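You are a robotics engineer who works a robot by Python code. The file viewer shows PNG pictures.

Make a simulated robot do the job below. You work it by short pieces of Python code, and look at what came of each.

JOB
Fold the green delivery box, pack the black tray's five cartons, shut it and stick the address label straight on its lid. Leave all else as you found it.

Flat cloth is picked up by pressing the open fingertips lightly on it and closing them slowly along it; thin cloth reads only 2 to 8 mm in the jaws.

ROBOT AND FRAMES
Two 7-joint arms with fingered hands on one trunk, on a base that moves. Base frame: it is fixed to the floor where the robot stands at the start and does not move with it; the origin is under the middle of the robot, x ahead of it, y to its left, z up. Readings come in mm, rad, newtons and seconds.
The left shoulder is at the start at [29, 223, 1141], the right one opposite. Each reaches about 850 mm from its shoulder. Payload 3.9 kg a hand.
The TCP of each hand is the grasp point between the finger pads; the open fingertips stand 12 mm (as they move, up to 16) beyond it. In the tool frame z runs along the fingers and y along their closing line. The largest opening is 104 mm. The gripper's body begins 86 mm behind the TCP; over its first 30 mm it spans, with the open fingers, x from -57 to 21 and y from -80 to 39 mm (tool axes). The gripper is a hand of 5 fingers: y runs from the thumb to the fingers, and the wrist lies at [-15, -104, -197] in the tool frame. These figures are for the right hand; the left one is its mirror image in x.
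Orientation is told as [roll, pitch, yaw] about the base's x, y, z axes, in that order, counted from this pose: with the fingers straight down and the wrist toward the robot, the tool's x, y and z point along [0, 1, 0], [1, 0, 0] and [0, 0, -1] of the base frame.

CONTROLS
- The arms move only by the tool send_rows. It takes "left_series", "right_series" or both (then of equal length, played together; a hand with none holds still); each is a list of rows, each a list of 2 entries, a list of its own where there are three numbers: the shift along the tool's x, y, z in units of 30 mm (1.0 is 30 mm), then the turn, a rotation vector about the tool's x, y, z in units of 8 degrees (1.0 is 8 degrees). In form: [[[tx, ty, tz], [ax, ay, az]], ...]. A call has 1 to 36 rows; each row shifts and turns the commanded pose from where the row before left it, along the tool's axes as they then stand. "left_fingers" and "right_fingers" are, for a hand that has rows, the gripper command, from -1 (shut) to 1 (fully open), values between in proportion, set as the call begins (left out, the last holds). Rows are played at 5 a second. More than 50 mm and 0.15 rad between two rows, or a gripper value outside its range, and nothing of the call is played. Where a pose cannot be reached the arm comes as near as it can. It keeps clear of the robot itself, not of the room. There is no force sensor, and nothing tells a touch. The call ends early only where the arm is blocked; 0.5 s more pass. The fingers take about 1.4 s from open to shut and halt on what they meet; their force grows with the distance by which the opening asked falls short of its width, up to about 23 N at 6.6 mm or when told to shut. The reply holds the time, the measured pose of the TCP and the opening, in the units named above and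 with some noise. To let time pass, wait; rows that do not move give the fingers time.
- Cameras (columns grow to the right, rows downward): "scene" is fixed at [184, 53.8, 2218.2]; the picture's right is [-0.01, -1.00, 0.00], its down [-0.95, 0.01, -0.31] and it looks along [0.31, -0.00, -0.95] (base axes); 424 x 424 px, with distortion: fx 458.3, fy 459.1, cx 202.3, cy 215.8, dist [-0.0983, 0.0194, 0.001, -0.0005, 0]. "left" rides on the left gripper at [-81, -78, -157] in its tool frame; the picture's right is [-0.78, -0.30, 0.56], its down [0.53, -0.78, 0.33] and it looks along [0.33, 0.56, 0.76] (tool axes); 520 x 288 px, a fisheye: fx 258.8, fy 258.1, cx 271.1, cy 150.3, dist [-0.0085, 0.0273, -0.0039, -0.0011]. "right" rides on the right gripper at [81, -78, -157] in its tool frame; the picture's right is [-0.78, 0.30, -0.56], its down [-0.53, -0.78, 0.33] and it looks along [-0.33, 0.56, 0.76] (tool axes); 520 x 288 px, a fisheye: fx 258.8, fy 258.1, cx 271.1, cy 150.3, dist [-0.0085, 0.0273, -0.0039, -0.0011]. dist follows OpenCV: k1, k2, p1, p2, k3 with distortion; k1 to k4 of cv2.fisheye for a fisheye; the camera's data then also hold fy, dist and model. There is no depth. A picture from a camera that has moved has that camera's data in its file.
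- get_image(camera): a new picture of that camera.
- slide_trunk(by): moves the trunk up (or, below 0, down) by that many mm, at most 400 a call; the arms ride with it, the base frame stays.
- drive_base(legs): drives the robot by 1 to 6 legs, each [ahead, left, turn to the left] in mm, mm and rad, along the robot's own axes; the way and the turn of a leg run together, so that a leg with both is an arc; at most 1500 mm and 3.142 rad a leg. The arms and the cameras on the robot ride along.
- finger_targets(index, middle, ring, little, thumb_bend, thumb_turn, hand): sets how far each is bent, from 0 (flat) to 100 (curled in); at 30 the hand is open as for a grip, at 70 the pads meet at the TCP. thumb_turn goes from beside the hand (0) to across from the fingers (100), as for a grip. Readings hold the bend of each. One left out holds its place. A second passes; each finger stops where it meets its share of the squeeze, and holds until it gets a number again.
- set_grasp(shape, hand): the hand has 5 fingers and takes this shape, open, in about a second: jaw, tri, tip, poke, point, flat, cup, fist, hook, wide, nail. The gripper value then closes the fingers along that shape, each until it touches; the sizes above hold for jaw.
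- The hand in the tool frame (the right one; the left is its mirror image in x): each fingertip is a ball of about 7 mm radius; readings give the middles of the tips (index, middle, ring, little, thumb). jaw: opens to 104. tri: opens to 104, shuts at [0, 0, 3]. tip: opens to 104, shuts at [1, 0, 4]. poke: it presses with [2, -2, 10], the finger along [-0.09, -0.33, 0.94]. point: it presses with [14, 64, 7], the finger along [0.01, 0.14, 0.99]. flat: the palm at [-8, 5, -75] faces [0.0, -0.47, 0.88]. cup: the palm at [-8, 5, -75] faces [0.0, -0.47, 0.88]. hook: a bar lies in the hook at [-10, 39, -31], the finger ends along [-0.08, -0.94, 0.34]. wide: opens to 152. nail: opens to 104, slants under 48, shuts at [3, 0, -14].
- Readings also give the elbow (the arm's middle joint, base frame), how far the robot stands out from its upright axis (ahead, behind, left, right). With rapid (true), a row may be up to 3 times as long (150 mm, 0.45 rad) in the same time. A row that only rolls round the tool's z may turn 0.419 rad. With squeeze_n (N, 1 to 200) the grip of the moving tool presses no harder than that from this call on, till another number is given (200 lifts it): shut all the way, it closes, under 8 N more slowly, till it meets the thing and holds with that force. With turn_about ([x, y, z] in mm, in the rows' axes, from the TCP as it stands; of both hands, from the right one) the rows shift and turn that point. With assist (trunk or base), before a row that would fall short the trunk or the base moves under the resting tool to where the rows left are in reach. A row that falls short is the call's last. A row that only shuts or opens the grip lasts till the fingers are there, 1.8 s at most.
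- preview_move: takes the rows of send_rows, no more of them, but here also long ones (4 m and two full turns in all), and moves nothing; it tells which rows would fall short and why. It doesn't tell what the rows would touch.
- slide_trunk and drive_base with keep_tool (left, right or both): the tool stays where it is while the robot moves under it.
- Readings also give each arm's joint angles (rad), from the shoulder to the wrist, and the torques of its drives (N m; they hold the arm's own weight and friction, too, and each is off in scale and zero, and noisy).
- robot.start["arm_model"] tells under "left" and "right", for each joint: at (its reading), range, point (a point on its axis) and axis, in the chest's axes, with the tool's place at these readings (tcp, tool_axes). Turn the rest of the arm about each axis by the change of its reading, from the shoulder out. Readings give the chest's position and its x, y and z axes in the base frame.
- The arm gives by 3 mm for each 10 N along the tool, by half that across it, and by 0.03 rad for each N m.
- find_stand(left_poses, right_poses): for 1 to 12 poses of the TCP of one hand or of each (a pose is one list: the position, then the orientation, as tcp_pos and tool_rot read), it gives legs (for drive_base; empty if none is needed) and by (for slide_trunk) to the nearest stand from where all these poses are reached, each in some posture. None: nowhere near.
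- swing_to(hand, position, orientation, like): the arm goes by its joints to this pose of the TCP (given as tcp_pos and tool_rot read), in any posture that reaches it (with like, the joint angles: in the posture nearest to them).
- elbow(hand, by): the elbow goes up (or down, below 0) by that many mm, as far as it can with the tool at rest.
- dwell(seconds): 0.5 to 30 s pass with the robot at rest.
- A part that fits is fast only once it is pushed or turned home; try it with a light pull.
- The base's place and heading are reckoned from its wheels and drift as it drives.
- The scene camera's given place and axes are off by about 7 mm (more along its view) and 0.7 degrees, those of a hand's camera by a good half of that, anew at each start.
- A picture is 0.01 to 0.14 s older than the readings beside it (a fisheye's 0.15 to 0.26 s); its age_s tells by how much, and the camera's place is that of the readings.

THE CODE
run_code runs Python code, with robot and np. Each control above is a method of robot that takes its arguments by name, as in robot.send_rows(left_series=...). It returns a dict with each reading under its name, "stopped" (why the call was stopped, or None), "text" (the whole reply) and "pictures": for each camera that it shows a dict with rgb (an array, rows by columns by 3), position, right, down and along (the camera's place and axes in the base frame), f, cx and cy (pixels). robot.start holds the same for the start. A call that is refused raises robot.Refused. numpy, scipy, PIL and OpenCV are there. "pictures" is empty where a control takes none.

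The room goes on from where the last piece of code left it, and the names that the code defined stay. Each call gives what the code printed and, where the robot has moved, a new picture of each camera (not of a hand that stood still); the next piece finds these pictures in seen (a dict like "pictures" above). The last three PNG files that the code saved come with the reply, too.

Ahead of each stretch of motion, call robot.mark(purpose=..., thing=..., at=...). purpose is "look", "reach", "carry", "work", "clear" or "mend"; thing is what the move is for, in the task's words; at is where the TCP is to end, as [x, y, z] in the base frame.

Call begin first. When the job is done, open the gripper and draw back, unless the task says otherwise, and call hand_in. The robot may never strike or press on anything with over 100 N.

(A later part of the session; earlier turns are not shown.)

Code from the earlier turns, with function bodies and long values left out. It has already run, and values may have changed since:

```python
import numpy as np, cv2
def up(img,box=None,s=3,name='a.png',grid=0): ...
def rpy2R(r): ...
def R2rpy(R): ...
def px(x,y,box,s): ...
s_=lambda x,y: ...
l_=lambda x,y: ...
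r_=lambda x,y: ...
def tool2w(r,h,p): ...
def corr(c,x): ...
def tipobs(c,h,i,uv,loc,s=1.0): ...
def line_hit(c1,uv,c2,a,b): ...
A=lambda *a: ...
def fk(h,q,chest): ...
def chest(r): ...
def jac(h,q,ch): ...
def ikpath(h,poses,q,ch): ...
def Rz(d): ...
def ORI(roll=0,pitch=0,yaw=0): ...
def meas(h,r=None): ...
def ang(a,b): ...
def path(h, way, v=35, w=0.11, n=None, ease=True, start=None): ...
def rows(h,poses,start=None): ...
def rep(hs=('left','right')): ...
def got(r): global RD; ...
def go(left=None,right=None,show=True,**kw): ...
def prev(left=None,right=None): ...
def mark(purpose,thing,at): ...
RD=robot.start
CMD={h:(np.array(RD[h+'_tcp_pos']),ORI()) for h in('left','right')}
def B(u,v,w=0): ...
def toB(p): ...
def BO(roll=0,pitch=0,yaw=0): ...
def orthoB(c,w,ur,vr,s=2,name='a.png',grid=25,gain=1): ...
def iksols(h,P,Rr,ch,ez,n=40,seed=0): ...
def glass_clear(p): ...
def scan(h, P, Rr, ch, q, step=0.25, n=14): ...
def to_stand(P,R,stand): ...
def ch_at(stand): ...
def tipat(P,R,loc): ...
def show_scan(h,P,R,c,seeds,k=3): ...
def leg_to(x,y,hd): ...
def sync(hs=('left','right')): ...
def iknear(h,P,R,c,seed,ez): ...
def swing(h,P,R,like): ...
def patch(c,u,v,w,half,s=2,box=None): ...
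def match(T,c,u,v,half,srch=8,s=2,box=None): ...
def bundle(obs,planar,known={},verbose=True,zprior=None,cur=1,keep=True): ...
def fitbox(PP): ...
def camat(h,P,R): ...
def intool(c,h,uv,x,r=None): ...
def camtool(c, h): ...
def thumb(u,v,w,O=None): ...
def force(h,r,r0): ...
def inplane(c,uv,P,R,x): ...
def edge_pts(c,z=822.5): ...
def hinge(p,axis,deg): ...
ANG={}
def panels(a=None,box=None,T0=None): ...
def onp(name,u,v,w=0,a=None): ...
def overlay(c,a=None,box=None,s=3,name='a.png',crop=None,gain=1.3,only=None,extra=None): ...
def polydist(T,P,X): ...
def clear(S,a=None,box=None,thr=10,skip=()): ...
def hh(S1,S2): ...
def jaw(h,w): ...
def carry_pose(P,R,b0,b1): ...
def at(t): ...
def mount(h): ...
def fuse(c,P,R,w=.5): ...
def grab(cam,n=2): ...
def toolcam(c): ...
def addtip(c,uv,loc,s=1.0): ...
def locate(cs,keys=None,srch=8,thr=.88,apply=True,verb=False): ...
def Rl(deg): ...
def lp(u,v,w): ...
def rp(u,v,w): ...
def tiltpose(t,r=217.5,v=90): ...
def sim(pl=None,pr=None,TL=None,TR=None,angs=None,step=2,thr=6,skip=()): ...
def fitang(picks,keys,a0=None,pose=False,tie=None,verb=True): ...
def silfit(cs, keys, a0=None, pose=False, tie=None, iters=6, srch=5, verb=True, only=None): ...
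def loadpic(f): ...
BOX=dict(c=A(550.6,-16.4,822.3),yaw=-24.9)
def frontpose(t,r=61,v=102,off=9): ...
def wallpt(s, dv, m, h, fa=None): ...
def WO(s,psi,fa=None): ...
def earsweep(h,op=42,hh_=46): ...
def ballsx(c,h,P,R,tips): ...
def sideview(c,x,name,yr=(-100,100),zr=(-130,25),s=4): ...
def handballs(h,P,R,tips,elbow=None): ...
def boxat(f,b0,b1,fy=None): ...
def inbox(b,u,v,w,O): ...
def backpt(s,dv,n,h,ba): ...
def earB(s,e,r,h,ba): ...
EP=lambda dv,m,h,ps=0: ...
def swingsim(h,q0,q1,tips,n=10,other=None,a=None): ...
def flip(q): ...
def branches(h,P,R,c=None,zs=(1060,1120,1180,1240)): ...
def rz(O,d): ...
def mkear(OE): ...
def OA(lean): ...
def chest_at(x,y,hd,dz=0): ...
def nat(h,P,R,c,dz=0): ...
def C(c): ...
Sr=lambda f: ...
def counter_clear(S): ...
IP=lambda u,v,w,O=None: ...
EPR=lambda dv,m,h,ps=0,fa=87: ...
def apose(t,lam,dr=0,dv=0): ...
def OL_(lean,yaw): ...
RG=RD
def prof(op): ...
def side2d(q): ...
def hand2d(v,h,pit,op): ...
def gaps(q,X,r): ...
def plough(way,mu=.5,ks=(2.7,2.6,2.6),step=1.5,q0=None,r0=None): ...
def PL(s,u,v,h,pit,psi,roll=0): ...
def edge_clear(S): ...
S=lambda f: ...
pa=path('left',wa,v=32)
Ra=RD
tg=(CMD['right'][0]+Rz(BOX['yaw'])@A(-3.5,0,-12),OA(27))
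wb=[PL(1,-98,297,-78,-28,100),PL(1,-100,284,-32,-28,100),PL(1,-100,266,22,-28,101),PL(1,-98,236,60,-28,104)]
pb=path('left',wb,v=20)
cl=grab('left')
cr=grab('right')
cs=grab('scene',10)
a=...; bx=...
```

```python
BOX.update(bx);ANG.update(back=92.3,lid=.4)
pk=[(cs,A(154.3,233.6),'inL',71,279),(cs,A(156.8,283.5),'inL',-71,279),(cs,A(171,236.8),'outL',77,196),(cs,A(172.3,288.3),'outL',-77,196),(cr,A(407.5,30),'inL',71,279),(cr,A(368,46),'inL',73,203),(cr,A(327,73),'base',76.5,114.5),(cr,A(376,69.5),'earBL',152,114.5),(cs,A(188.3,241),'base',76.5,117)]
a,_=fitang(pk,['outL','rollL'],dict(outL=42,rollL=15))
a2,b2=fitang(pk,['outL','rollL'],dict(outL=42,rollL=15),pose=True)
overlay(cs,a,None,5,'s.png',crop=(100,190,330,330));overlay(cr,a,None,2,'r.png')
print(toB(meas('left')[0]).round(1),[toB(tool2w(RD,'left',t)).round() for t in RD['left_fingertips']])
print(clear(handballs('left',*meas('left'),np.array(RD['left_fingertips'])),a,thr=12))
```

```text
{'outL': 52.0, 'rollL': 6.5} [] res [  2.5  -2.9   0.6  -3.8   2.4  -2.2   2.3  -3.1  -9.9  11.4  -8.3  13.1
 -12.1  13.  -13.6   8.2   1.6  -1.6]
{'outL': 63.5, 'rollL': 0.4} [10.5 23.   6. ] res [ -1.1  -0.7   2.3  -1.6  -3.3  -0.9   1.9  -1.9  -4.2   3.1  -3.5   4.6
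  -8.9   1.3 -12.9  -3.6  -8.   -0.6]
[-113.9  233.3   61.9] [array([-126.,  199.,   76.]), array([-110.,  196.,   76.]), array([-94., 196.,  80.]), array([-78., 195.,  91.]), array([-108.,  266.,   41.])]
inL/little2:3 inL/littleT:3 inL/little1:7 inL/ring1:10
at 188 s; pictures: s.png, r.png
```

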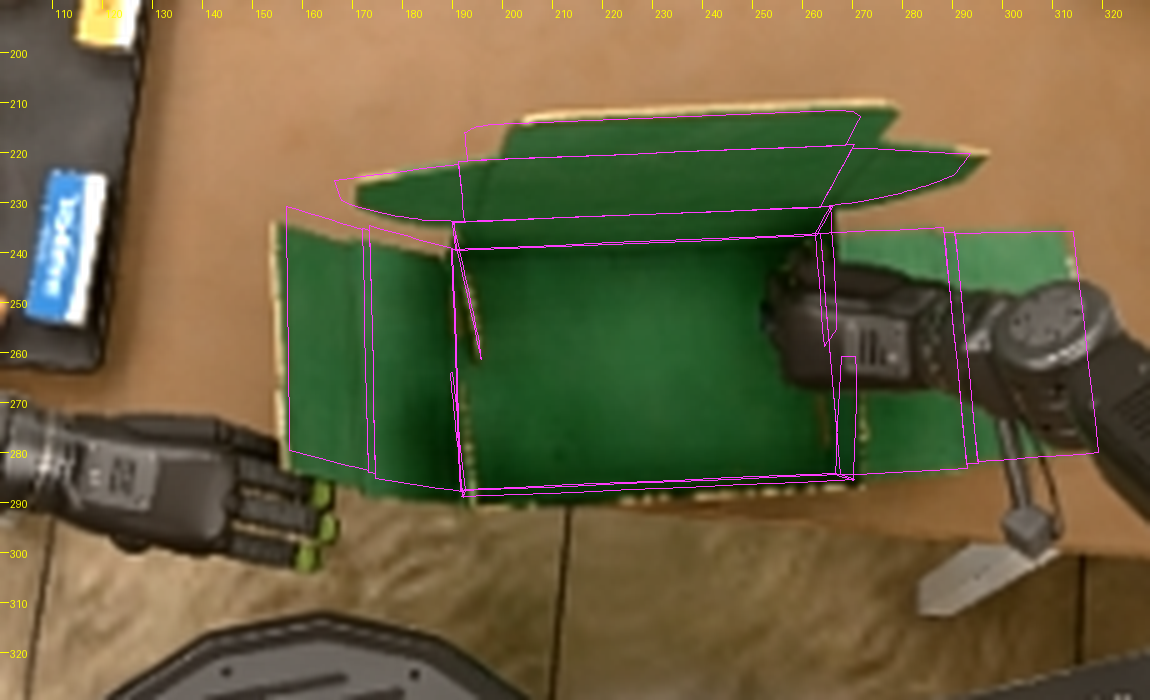

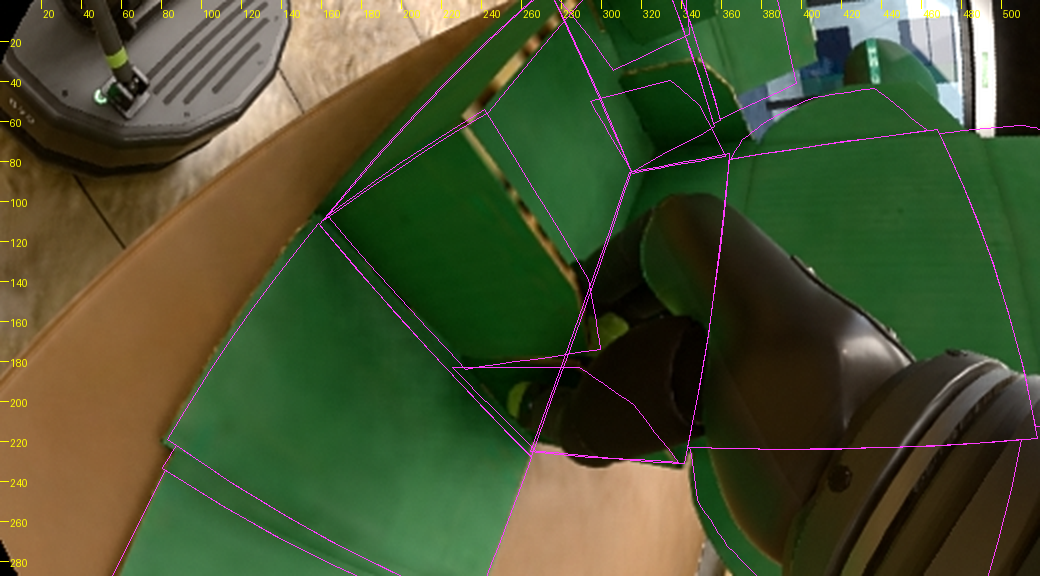

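```python
_panels=panels
def panels(a=None,box=None,T0=None):
    a={**ANG,**(a or {})}
    if T0 is None and (a.get('tip',0) or a.get('tipL',0)):
        T0=hinge(A(0,-117,-1.6),(1,0,0),a.get('tip',0))@hinge(A(0,117,-1.6),(-1,0,0),a.get('tipL',0))@hinge(A(76.5,0,-.8),(0,1,0),a.get('tilt',0))
        a=dict(a);a['outR']=a.get('outR',0)+a.get('tip',0) if a.get('outR',0)==0 else a['outR']
    return _panels(a,box,T0)
BOX.update(c=A(475,-18,822.3),yaw=3.5)
pk2=pk+[(cs,A(170.5,226),'flapL',271,176),(cs,A(297,220),'flapR',271,-176),(cr,A(263,221),'base',76.5,-117),(cr,A(81,220),'outR',-77,-196)]
a,bx=fitang(pk2,['outL','rollL','tip','back'],dict(outL=42,rollL=15,tip=4),pose=True)
a,_=a,BOX.update(bx)
a,bx=silfit([cs,cr,cl],['outL','rollL','tip','back','lid','front'],a,pose=True,srch=3)
overlay(cs,a,bx,5,'s.png',crop=(100,190,330,330));overlay(cr,a,bx,2,'r.png');overlay(cl,a,bx,2,'l.png')
```

```text
{'outL': 41.2, 'rollL': 15.9, 'tip': 5.6, 'back': 91.2} [-2.3  1.   0.5] res [ 0.2  0.9  0.3  0.9 -1.   1.3  0.9  1.2  0.1 -0.5  0.4  0.3 -0.4  2.2
 -0.1  0.7  0.2  0.7  0.9  0.3  0.8 -0.1  1.9  0.4  0.1 -0.8]
{'outL': (32.2, 1.5), 'rollL': (34.1, 2.7), 'tip': (6.2, 0.2), 'back': (91.4, 0.8), 'lid': (1.7, 1.0), 'front': (76.4, 0.5)} [474.7 -15.5 822.3] 3.62 n [198, 44, 87] med 0.5
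at 188 s; pictures: s.png, r.png, l.png
```

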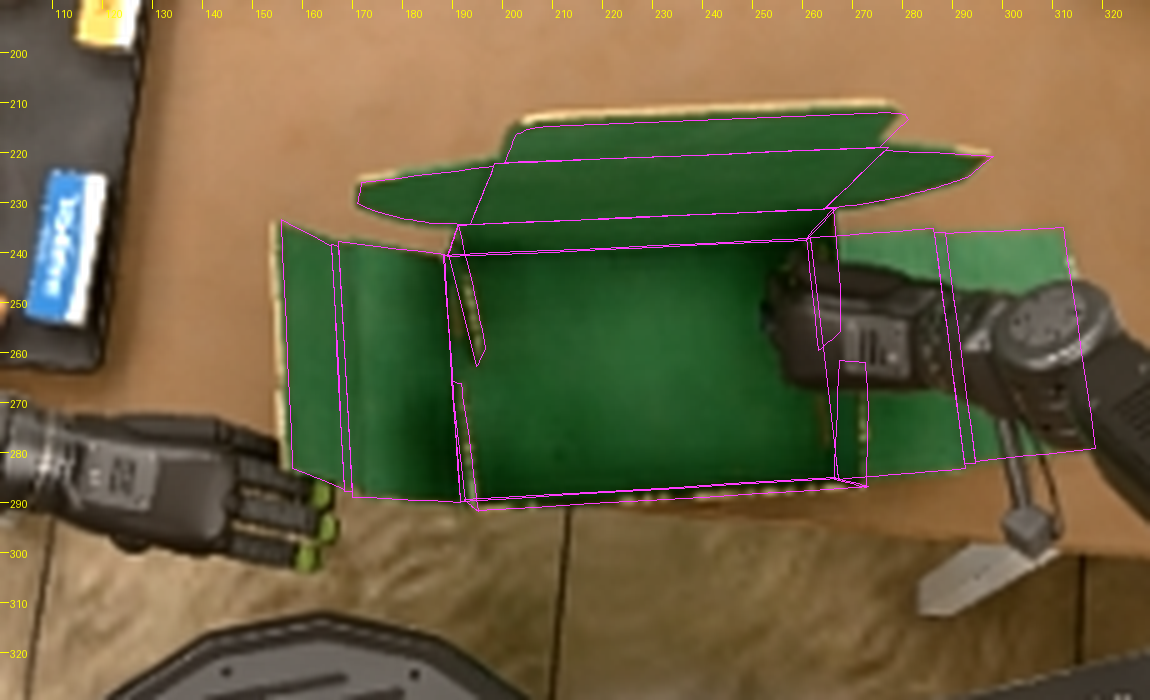

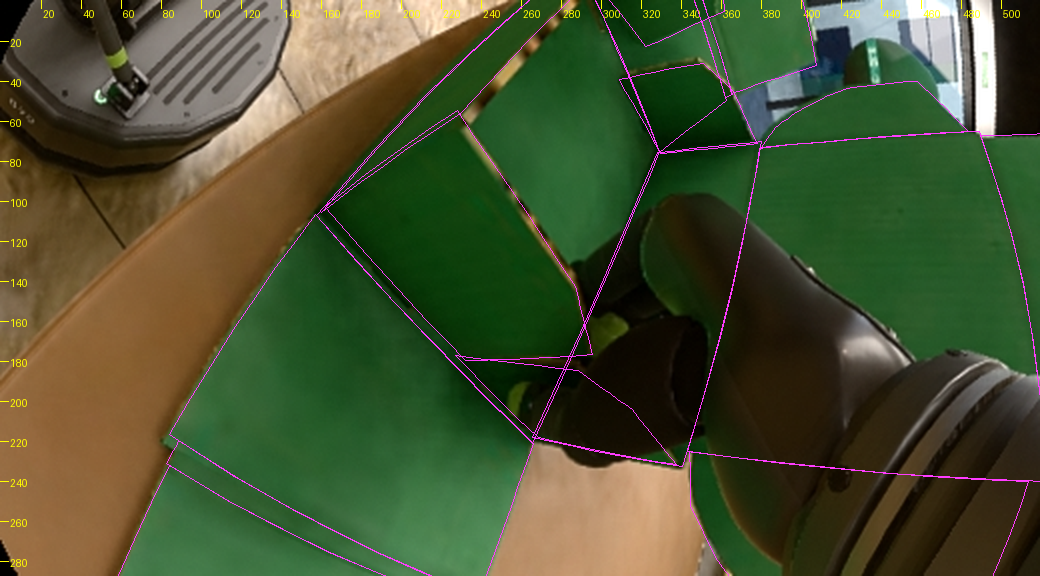

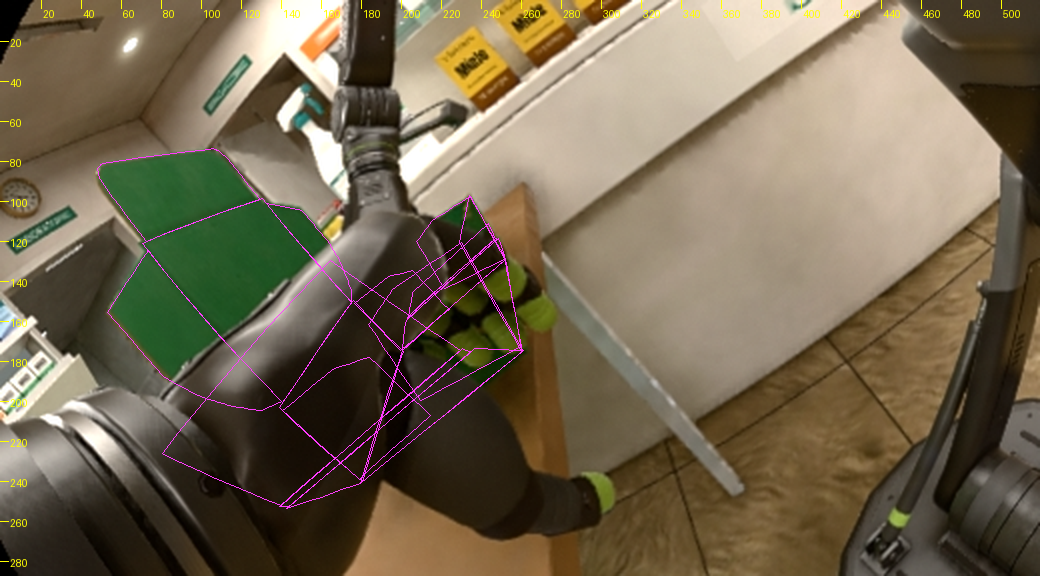

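```python
BOX.update(c=A(473.5,-16.8,822.3),yaw=3.85)
mark('work','green delivery box: left side',PL(1,-14,226,78,-28,96)[0])
got(robot.finger_targets(little=14,hand='left'));print(RD['left_bend'],RD['left_fingertips'])
pl=path('left',[PL(1,-76,233,66,-28,106),PL(1,-40,229,74,-28,104),PL(1,-16,224,80,-28,98)],v=20)
P,R=CMD['right'];pr=path('right',[(P+Rz(BOX['yaw'])@A(0,4,0),R)],n=4)
go(left=pl,right=pr)
cs=grab('scene',8);cl=grab('left');cr=grab('right')
up(cs['rgb']*1.5,(130,200,320,310),6,'s.png',10)
up(cr['rgb']*1.8,(200,0,520,240),3,'r.png',10)
```

```text
[46.0, 47.0, 46.0, 27.0, 45.0, 99.0] [[-5.3, 38.7, 4.3], [11.5, 37.9, 3.9], [28.0, 39.6, 0.2], [44.7, 58.7, -19.8], [-0.6, -39.0, 3.2]]
t 191.9 stopped None
left tcp [443.6 205.5 902.8] rpy [ -0.2 -27.8 -93.5] err [ 1.1 -0.1  0.5] [0.2 0.2 0.5] w 62.0 elbow [350.2, 635.3, 1156.5]
   q [1.234, 0.478, -1.897, 1.702, -0.538, 0.414, 1.529] tau [14.76, -0.89, 6.28, 2.62, 0.43, 0.13, 0.05] bend [46.0, 47.0, 46.0, 7.0, 44.0, 99.0]
   tips [[-5.3, 38.7, 4.3], [11.5, 37.9, 3.9], [28.0, 39.6, 0.2], [45.5, 72.5, -32.4], [-0.6, -39.0, 3.2]]
right tcp [ 499.9 -125.9  851.3] rpy [-27.6   0.5  94.1] err [-0.6 -2.1  9.3] [-0.4 -0.6  0.1] w 0.0 elbow [239.7, -304.0, 1256.2]
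   q [0.41, 1.606, -1.251, 1.798, 2.773, -0.429, -2.583] tau [-0.43, 8.31, 0.0, 0.28, -0.2, -0.29, 0.41] bend [71.0, 71.0, 71.0, 72.0, 69.0, 100.0]
   tips [[6.6, 4.7, 3.3], [-9.8, 2.8, 3.8], [-27.3, 3.4, -0.4], [-42.2, 2.5, -11.5], [-1.7, -8.8, 2.8]]
at 192 s; pictures: scene, right, left, s.png, r.png
```

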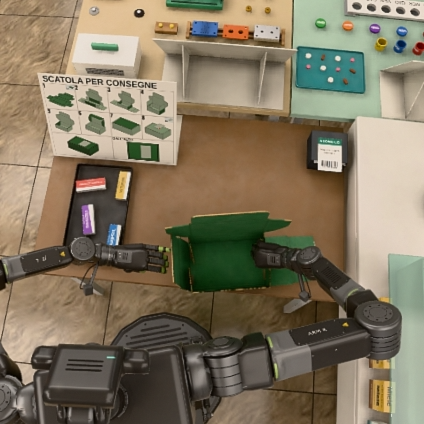

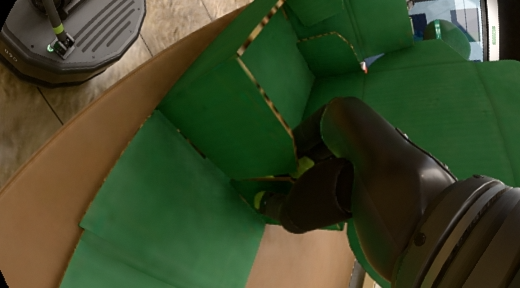

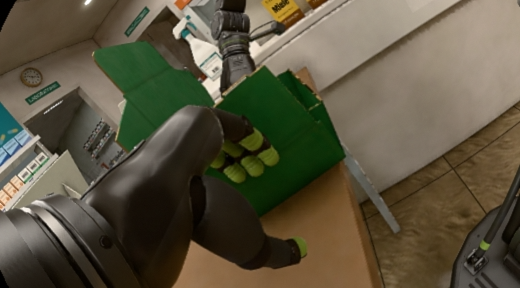

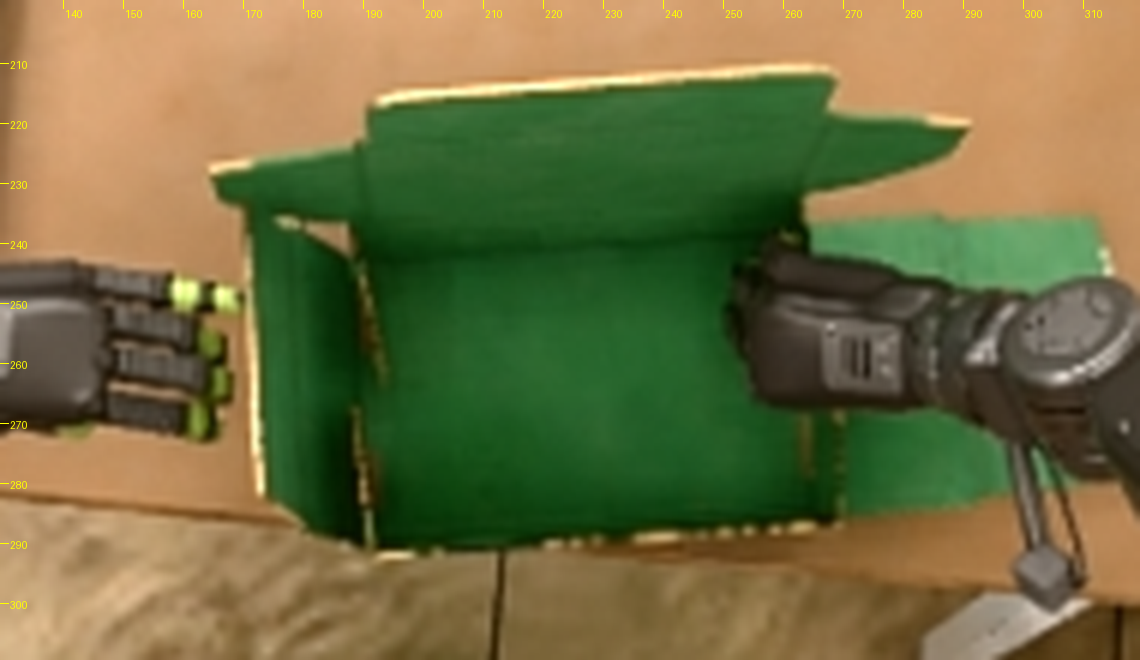

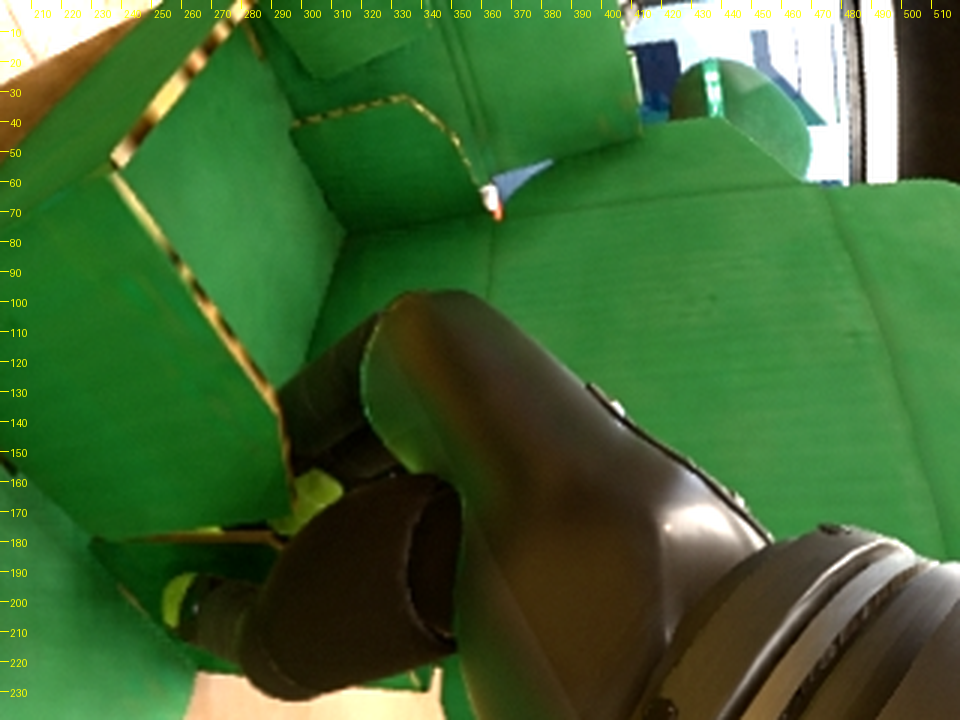

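```python
pk=[(cr,A(412.5,45.5),'inL',71,279),(cr,A(364,57),'inL',73,203),(cr,A(315,76),'base',76.5,114.5),(cr,A(334,32),'earBL',137,187),(cr,A(297,41.5),'earBL',79,187),(cr,A(437,39),'flapL',271,176),(cr,A(468,60),'flapL',295,107),
(cs,A(173,282),'inL',-71,279),(cs,A(170.8,233),'inL',71,279),(cs,A(179.5,287.5),'outL',-77,196),(cs,A(164.7,228),'flapL',271,176),(cs,A(291,219.7),'flapR',271,-176),(cr,A(265,223),'base',76.5,-117),(cr,A(237,55),'front',-154,-114.5),(cs,A(191.5,292),'front',-154,114.5)]
a,bx=fitang(pk,['outL','rollL','tip','back','lid','earBL','flapL','front'],dict(outL=60,rollL=20,tip=.5),pose=True)
overlay(cr,a,bx,3,'r.png',crop=(200,0,520,240),gain=1.7);overlay(cl,a,bx,3,'l.png',crop=(70,20,400,240),gain=1.7)
Pn=panels(a,bx)
for n,u,v in (('inL',71,279),('inL',73,203)):
    p=(Pn[n][0]@A(u,v,0,1))[:3];T=Pn['flapL'][0];print(n,toB(p).round(1),'in flap frame',((p-T[:3,3])@T[:3,:3]).round(1))
```

```text
{'outL': 63.2, 'rollL': 19.6, 'tip': 0.2, 'back': 91.5, 'lid': 0.2, 'earBL': 97.6, 'flapL': -2.1, 'front': 77.2} [ 1.2 -0.8 -0. ] res [ 0.7 -0.9  1.2 -1.8 -0.1  2.9  1.9 -0.7 -2.3  0.2  1.7 -0.2 -2.5  0.
  0.6  0.2 -0.1 -0.6 -0.   1.1  0.4  0.1  1.  -0.3  1.   1.6  1.2 -0.9
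  1.1  0.9]
inL [ 72.3 162.2 152.8] in flap frame [229.3 163.4   2.4]
inL [ 74.3 152.9  77.4] in flap frame [153.9 153.8   2.3]
at 192 s; pictures: r.png, l.png
```

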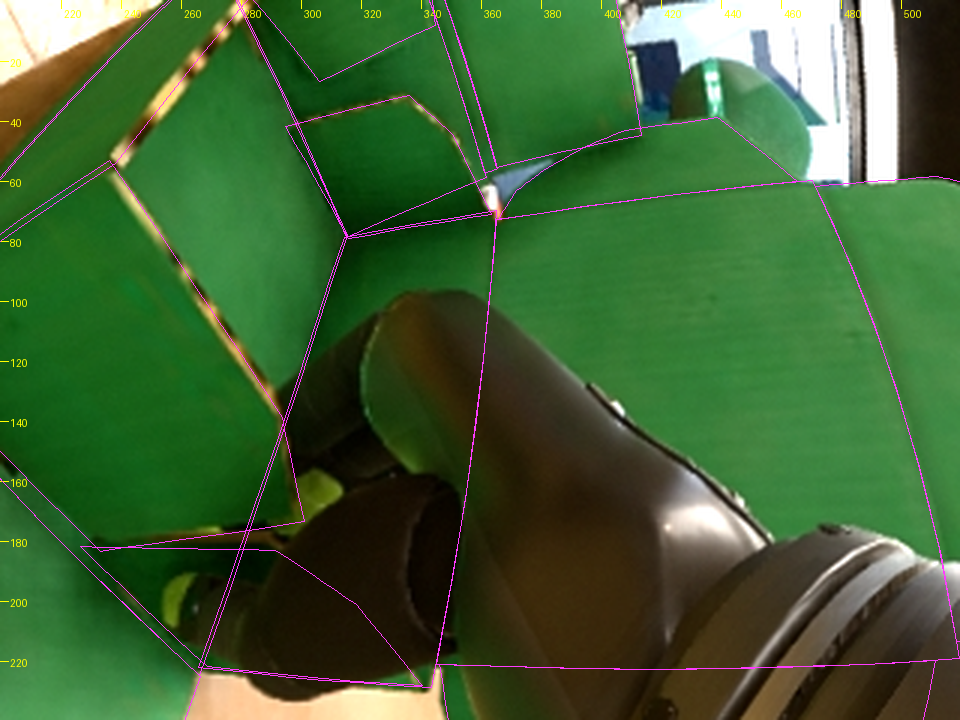

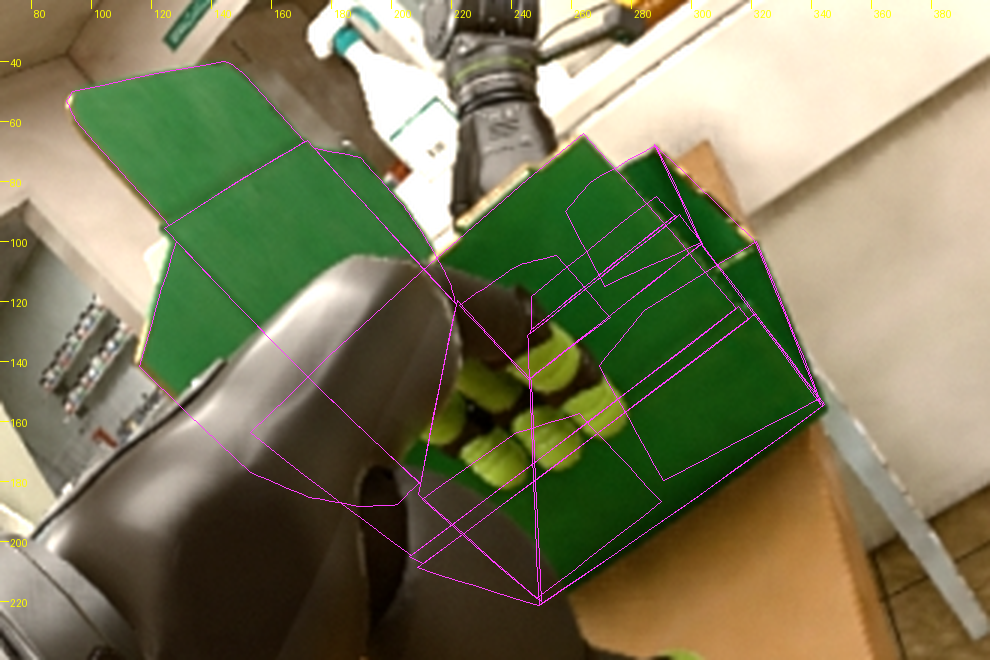

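```python
BOX.update(bx);ANG.update(back=91.5,lid=.2,earBL=97.6,front=77.5,flapL=-1)
q0=np.radians([63,10,10]);r0=np.maximum(0,.535*(q0-.14))
WAY=[(214,80,-28,62),(203,98,-28,62),(174,110,-30,62),(144,112,-32,62),(118,102,-33,62),(100,86,-32,62),(92,70,-30,62),(88,57,-10,62),(100,48,-3,34),(112,46,0,10)]
for mu,ks in ((.1,(2.7,4,4)),(.8,(2.7,4,4)),(.3,(2.7,2.6,2.6))):
    print(mu,ks)
    for o in plough(WAY,mu,ks,step=2,q0=q0,r0=r0): print('  ',o[0],o[1],o[2],o[3],o[4])
```

```text
0.1 (2.7, 4, 4)
   [203.  98. -28.  62.] [67. 10. 10.] [154. 155.]  If@49:0.8N 0.8
   [174. 110. -30.  62.] [77. 12. 11.] [121. 159.]  If@56:0.9N 0.9
   [144. 112. -32.  62.] [86. 16. 13.] [ 90. 155.]  If@60:0.9N 0.9
   [118. 102. -33.  62.] [90. 27. 21.] [ 56. 136.]  If@45:1.6N 1.6
   [100.  86. -32.  62.] [90. 40. 34.] [ 38. 104.]  If@49:1.9N 1.9
   [ 92.  70. -30.  62.] [91. 50. 43.] [34. 77.]  Ot@49:1.2N If@53:2.1N 2.1
   [ 88.  57. -10.  62.] [89. 61. 55.] [42. 49.]  Ot@79:0.6N If@65:2.1N 2.1
   [100.  48.  -3.  34.] [89. 73. 70.] [64. 20.]  Ot@45:3.9N If@49:3.3N 3.9
   [112.  46.   0.  10.] [87. 85. 86.] [98.  4.]  Ot@44:7.1N If@38:5.0N 7.1
0.8 (2.7, 4, 4)
   [203.  98. -28.  62.] [67. 10. 10.] [155. 155.]  If@49:0.7N 0.8
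   [174. 110. -30.  62.] [78. 11. 10.] [122. 160.]  If@56:0.8N 0.8
   [144. 112. -32.  62.] [88. 12. 11.] [ 90. 157.]  If@59:0.8N 0.8
   [118. 102. -33.  62.] [91. 27. 20.] [ 56. 136.]  If@45:1.6N 1.6
   [100.  86. -32.  62.] [91. 41. 32.] [ 36. 104.]  If@48:1.9N 1.9
   [ 92.  70. -30.  62.] [91. 51. 41.] [33. 77.]  If@52:2.1N 2.1
   [ 88.  57. -10.  62.] [91. 63. 53.] [40. 48.]  If@63:2.1N 2.2
   [100.  48.  -3.  34.] [88. 69. 74.] [65. 22.]  Ot@45:6.3N If@51:3.2N 6.3
   [112.  46.   0.  10.] [86. 78. 93.] [98.  5.]  Ot@44:8.6N If@39:5.0N 8.6
0.3 (2.7, 2.6, 2.6)
   [203.  98. -28.  62.] [63. 17. 12.] [152. 153.]  If@50:0.7N 0.8
   [174. 110. -30.  62.] [66. 26. 21.] [120. 149.]  If@63:0.7N 0.8
   [144. 112. -32.  62.] [74. 29. 24.] [ 90. 143.]  If@54:0.9N 0.9
   [118. 102. -33.  62.] [78. 38. 32.] [ 65. 123.]  If@59:1.0N 1.0
   [100.  86. -32.  62.] [84. 44. 39.] [ 46. 100.]  Ot@65:1.1N If@58:1.1N 1.1
   [ 92.  70. -30.  62.] [90. 49. 45.] [35. 77.]  Ot@49:2.1N If@53:1.4N 2.1
   [ 88.  57. -10.  62.] [89. 61. 55.] [42. 48.]  Ot@79:0.7N If@65:1.3N 1.4
   [100.  48.  -3.  34.] [89. 72. 71.] [65. 20.]  Ot@45:4.1N If@49:2.1N 4.1
   [112.  46.   0.  10.] [88. 84. 89.] [100.   3.]  Ot@44:5.9N If@38:3.3N 5.9
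at 192 s; pictures: none, as the robot has not moved
```

```python
pl=path('left',[PL(1,-15,203,98,-28,95),PL(1,-14,174,110,-30,92),PL(1,-14,144,112,-32,90),PL(1,-14,118,102,-33,90)],v=17)
mark('work','green delivery box: left side',pl[-1][0])
go(left=pl,left_fingers=2*62/104-1);rep(['right'])
cs=grab('scene',8);cl=grab('left');cr=grab('right')
aa=dict(outL=90,rollL=48,earFL=90,earBL=97)
overlay(cs,aa,None,6,'s.png',crop=(130,200,320,310),gain=1.5)
overlay(cr,aa,None,3,'r.png',crop=(200,0,520,240),gain=1.8);overlay(cl,aa,None,3,'l.png',crop=(120,0,470,288),gain=1.7,only=['outL','inL','front','earFL'])
```

```text
t 194.3 stopped None
left tcp [452.3 100.2 926.5] rpy [ -0.4 -32.9 -85.7] err [-0.6  0.9  2.2] [0.1 0.3 0.3] w 64.5 elbow [379.4, 567.0, 1146.7]
   q [1.215, 0.246, -1.885, 1.665, -0.497, 0.124, 1.621] tau [14.03, -2.56, 6.29, 3.66, 0.08, -0.19, -0.04] bend [47.0, 45.0, 46.0, 47.0, 45.0, 99.0]
   tips [[-6.0, 37.3, 4.4], [11.0, 39.1, 4.0], [26.9, 39.4, 0.3], [40.8, 37.1, -10.7], [-0.6, -39.0, 3.2]]
t 194.3 stopped None
right tcp [ 500.7 -122.7  851.6] rpy [-27.4   0.2  94. ] err [0.2 1.1 9.6] [-0.2 -0.4  0. ] w 0.0 elbow [240.6, -303.3, 1255.0]
   q [0.412, 1.602, -1.25, 1.798, 2.773, -0.429, -2.581] tau [-0.64, 9.35, -0.24, -0.99, -0.35, 0.0, 0.31] bend [71.0, 71.0, 71.0, 72.0, 69.0, 100.0]
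   tips [[6.6, 4.7, 3.3], [-9.8, 2.8, 3.8], [-26.4, 1.8, -0.2], [-42.2, 2.5, -11.5], [-2.4, -9.2, 2.0]]
at 194 s; pictures: scene, left, s.png, r.png, l.png
```

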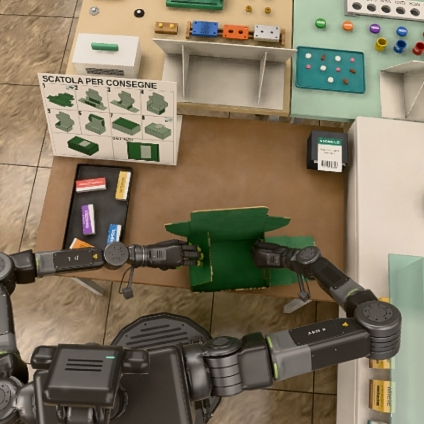

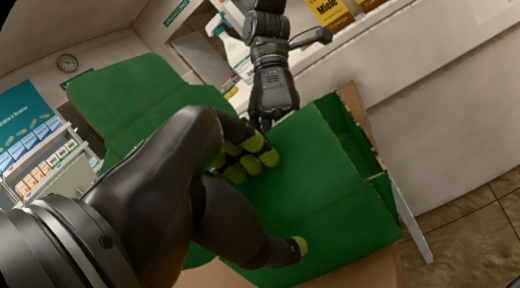

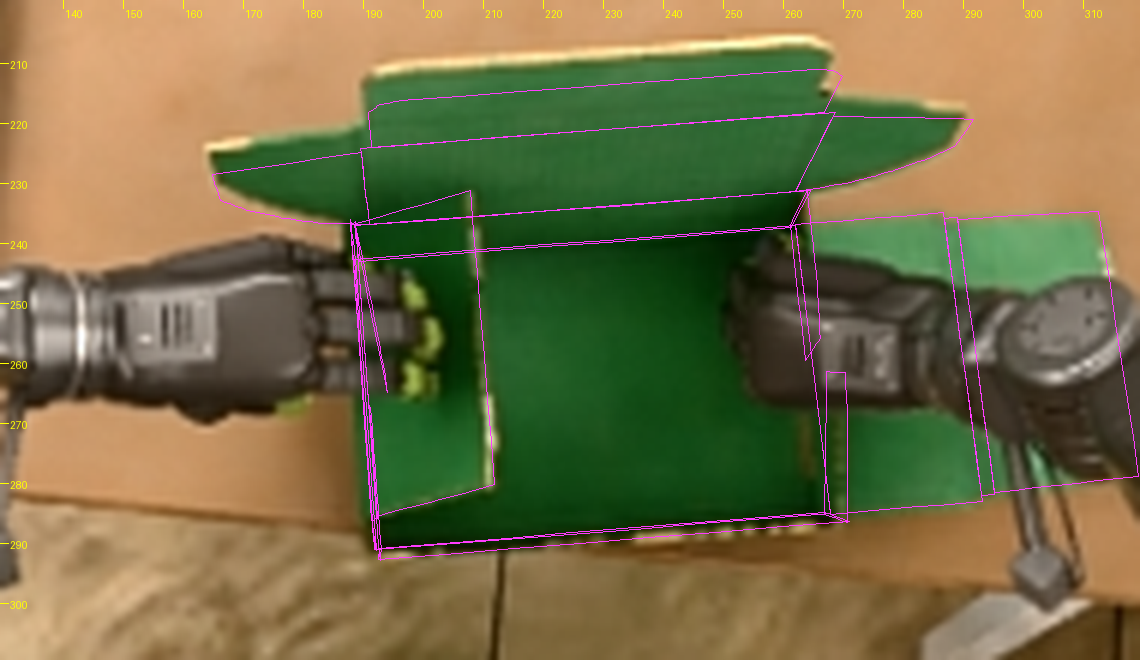

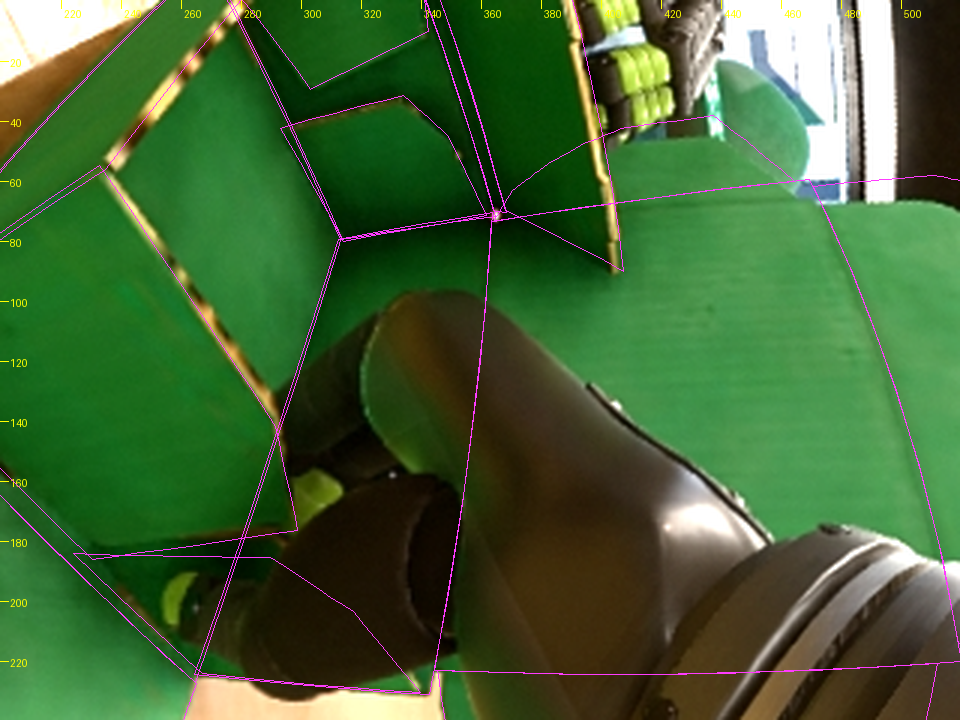

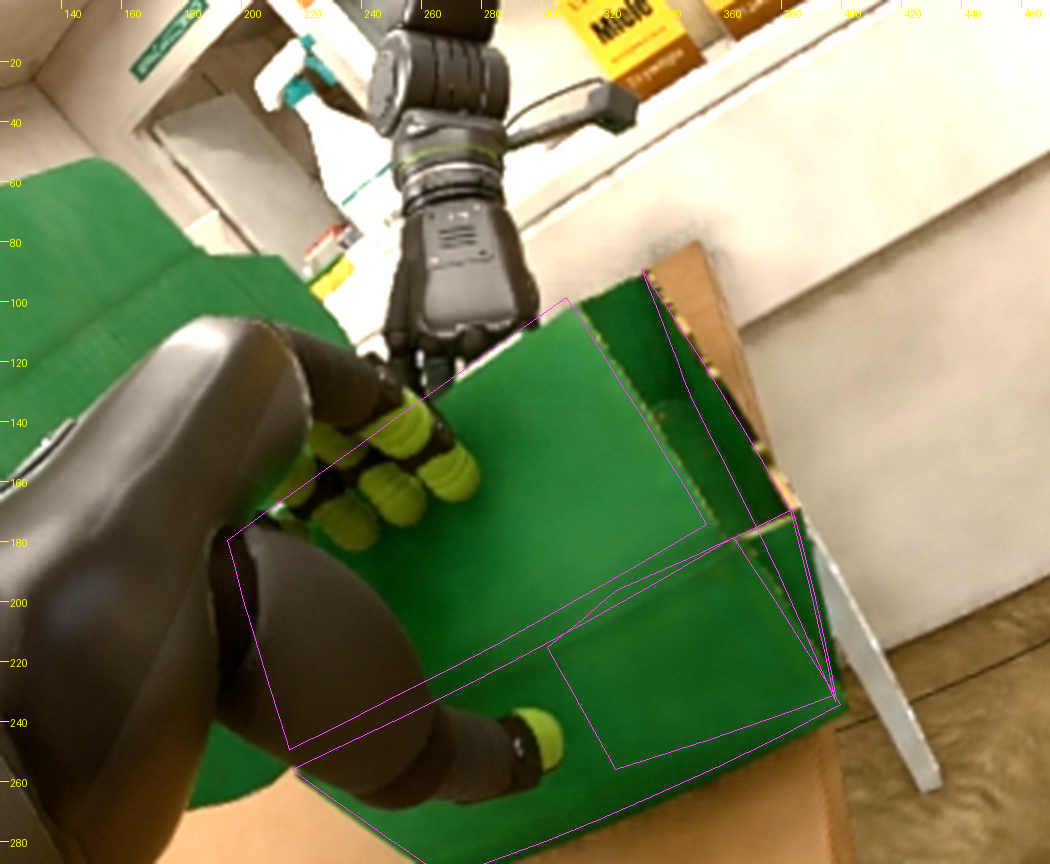

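```python
a,bx=silfit([cs,cl,cr],['outL','rollL','back','lid','front'],dict(outL=90,rollL=52,earFL=90,earBL=97,lid=-2),pose=True,srch=3)
BOX.update(c=B(0,2))
P,R=CMD['right'];m=meas('right')[0];tg=(P+Rz(BOX['yaw'])@A(1.5,0,0)+A(0,0,m[2]-P[2]-.6),R)
pr=path('right',[tg],n=2)
pl=[CMD['left']]+path('left',[PL(1,-14,100,86,-32,90),PL(1,-14,92.5,70,-29,90),PL(1,-14,89,57,-11,90)],v=12,w=.085)
mark('work','green delivery box: left inner wall',pl[-1][0])
go(left=pl,right=pr)
cs=grab('scene',8);cl=grab('left');cr=grab('right')
aa=dict(outL=90,rollL=116,earFL=90,earBL=95,back=89.5,lid=0)
overlay(cs,aa,None,6,'s.png',crop=(130,200,320,310),gain=1.5)
overlay(cr,aa,None,3,'r.png',crop=(200,0,520,240),gain=2,only=['inL','back','lid','base']);overlay(cl,aa,None,3,'l.png',crop=(120,0,470,288),gain=1.7,only=['outL','inL','front'])
```

```text
{'outL': (89.6, 0.7), 'rollL': (49.3, 1.0), 'back': (91.1, 0.6), 'lid': (-1.4, 0.8), 'front': (76.3, 0.2)} [476.  -15.  822.3] 3.24 n [217, 104, 71] med 0.55
t 196.9 stopped None
left tcp [455.9  72.  880.8] rpy [ -0.2 -10.9 -85.9] err [ 1.2 -0.4  1.5] [0.  0.2 0.2] w 57.1 elbow [424.5, 437.9, 1257.4]
   q [1.59, -0.18, -2.3, 1.527, -0.25, 0.002, 1.885] tau [14.83, 0.07, 4.75, -0.31, -0.06, -0.16, 0.06] bend [49.0, 48.0, 52.0, 52.0, 48.0, 100.0]
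   tips [[-6.1, 33.7, 4.3], [11.0, 35.4, 3.7], [26.5, 30.7, 0.1], [43.3, 33.1, -11.2], [-1.0, -36.9, 2.9]]
right tcp [ 501.2 -122.6  852.3] rpy [-26.9   0.1  94.2] err [-0.8  1.1  1.3] [-0.1  0.1  0.2] w 0.0 elbow [240.3, -306.3, 1259.9]
   q [0.414, 1.607, -1.243, 1.808, 2.742, -0.433, -2.539] tau [3.98, 13.43, 4.47, 0.62, 0.16, -0.15, 0.19] bend [71.0, 71.0, 71.0, 72.0, 69.0, 100.0]
   tips [[5.5, 5.3, 3.3], [-11.5, 3.7, 4.4], [-26.8, 3.3, 0.0], [-42.1, 1.5, -11.8], [-0.7, -8.1, 2.0]]
at 197 s; pictures: scene, left, s.png, r.png, l.png
```

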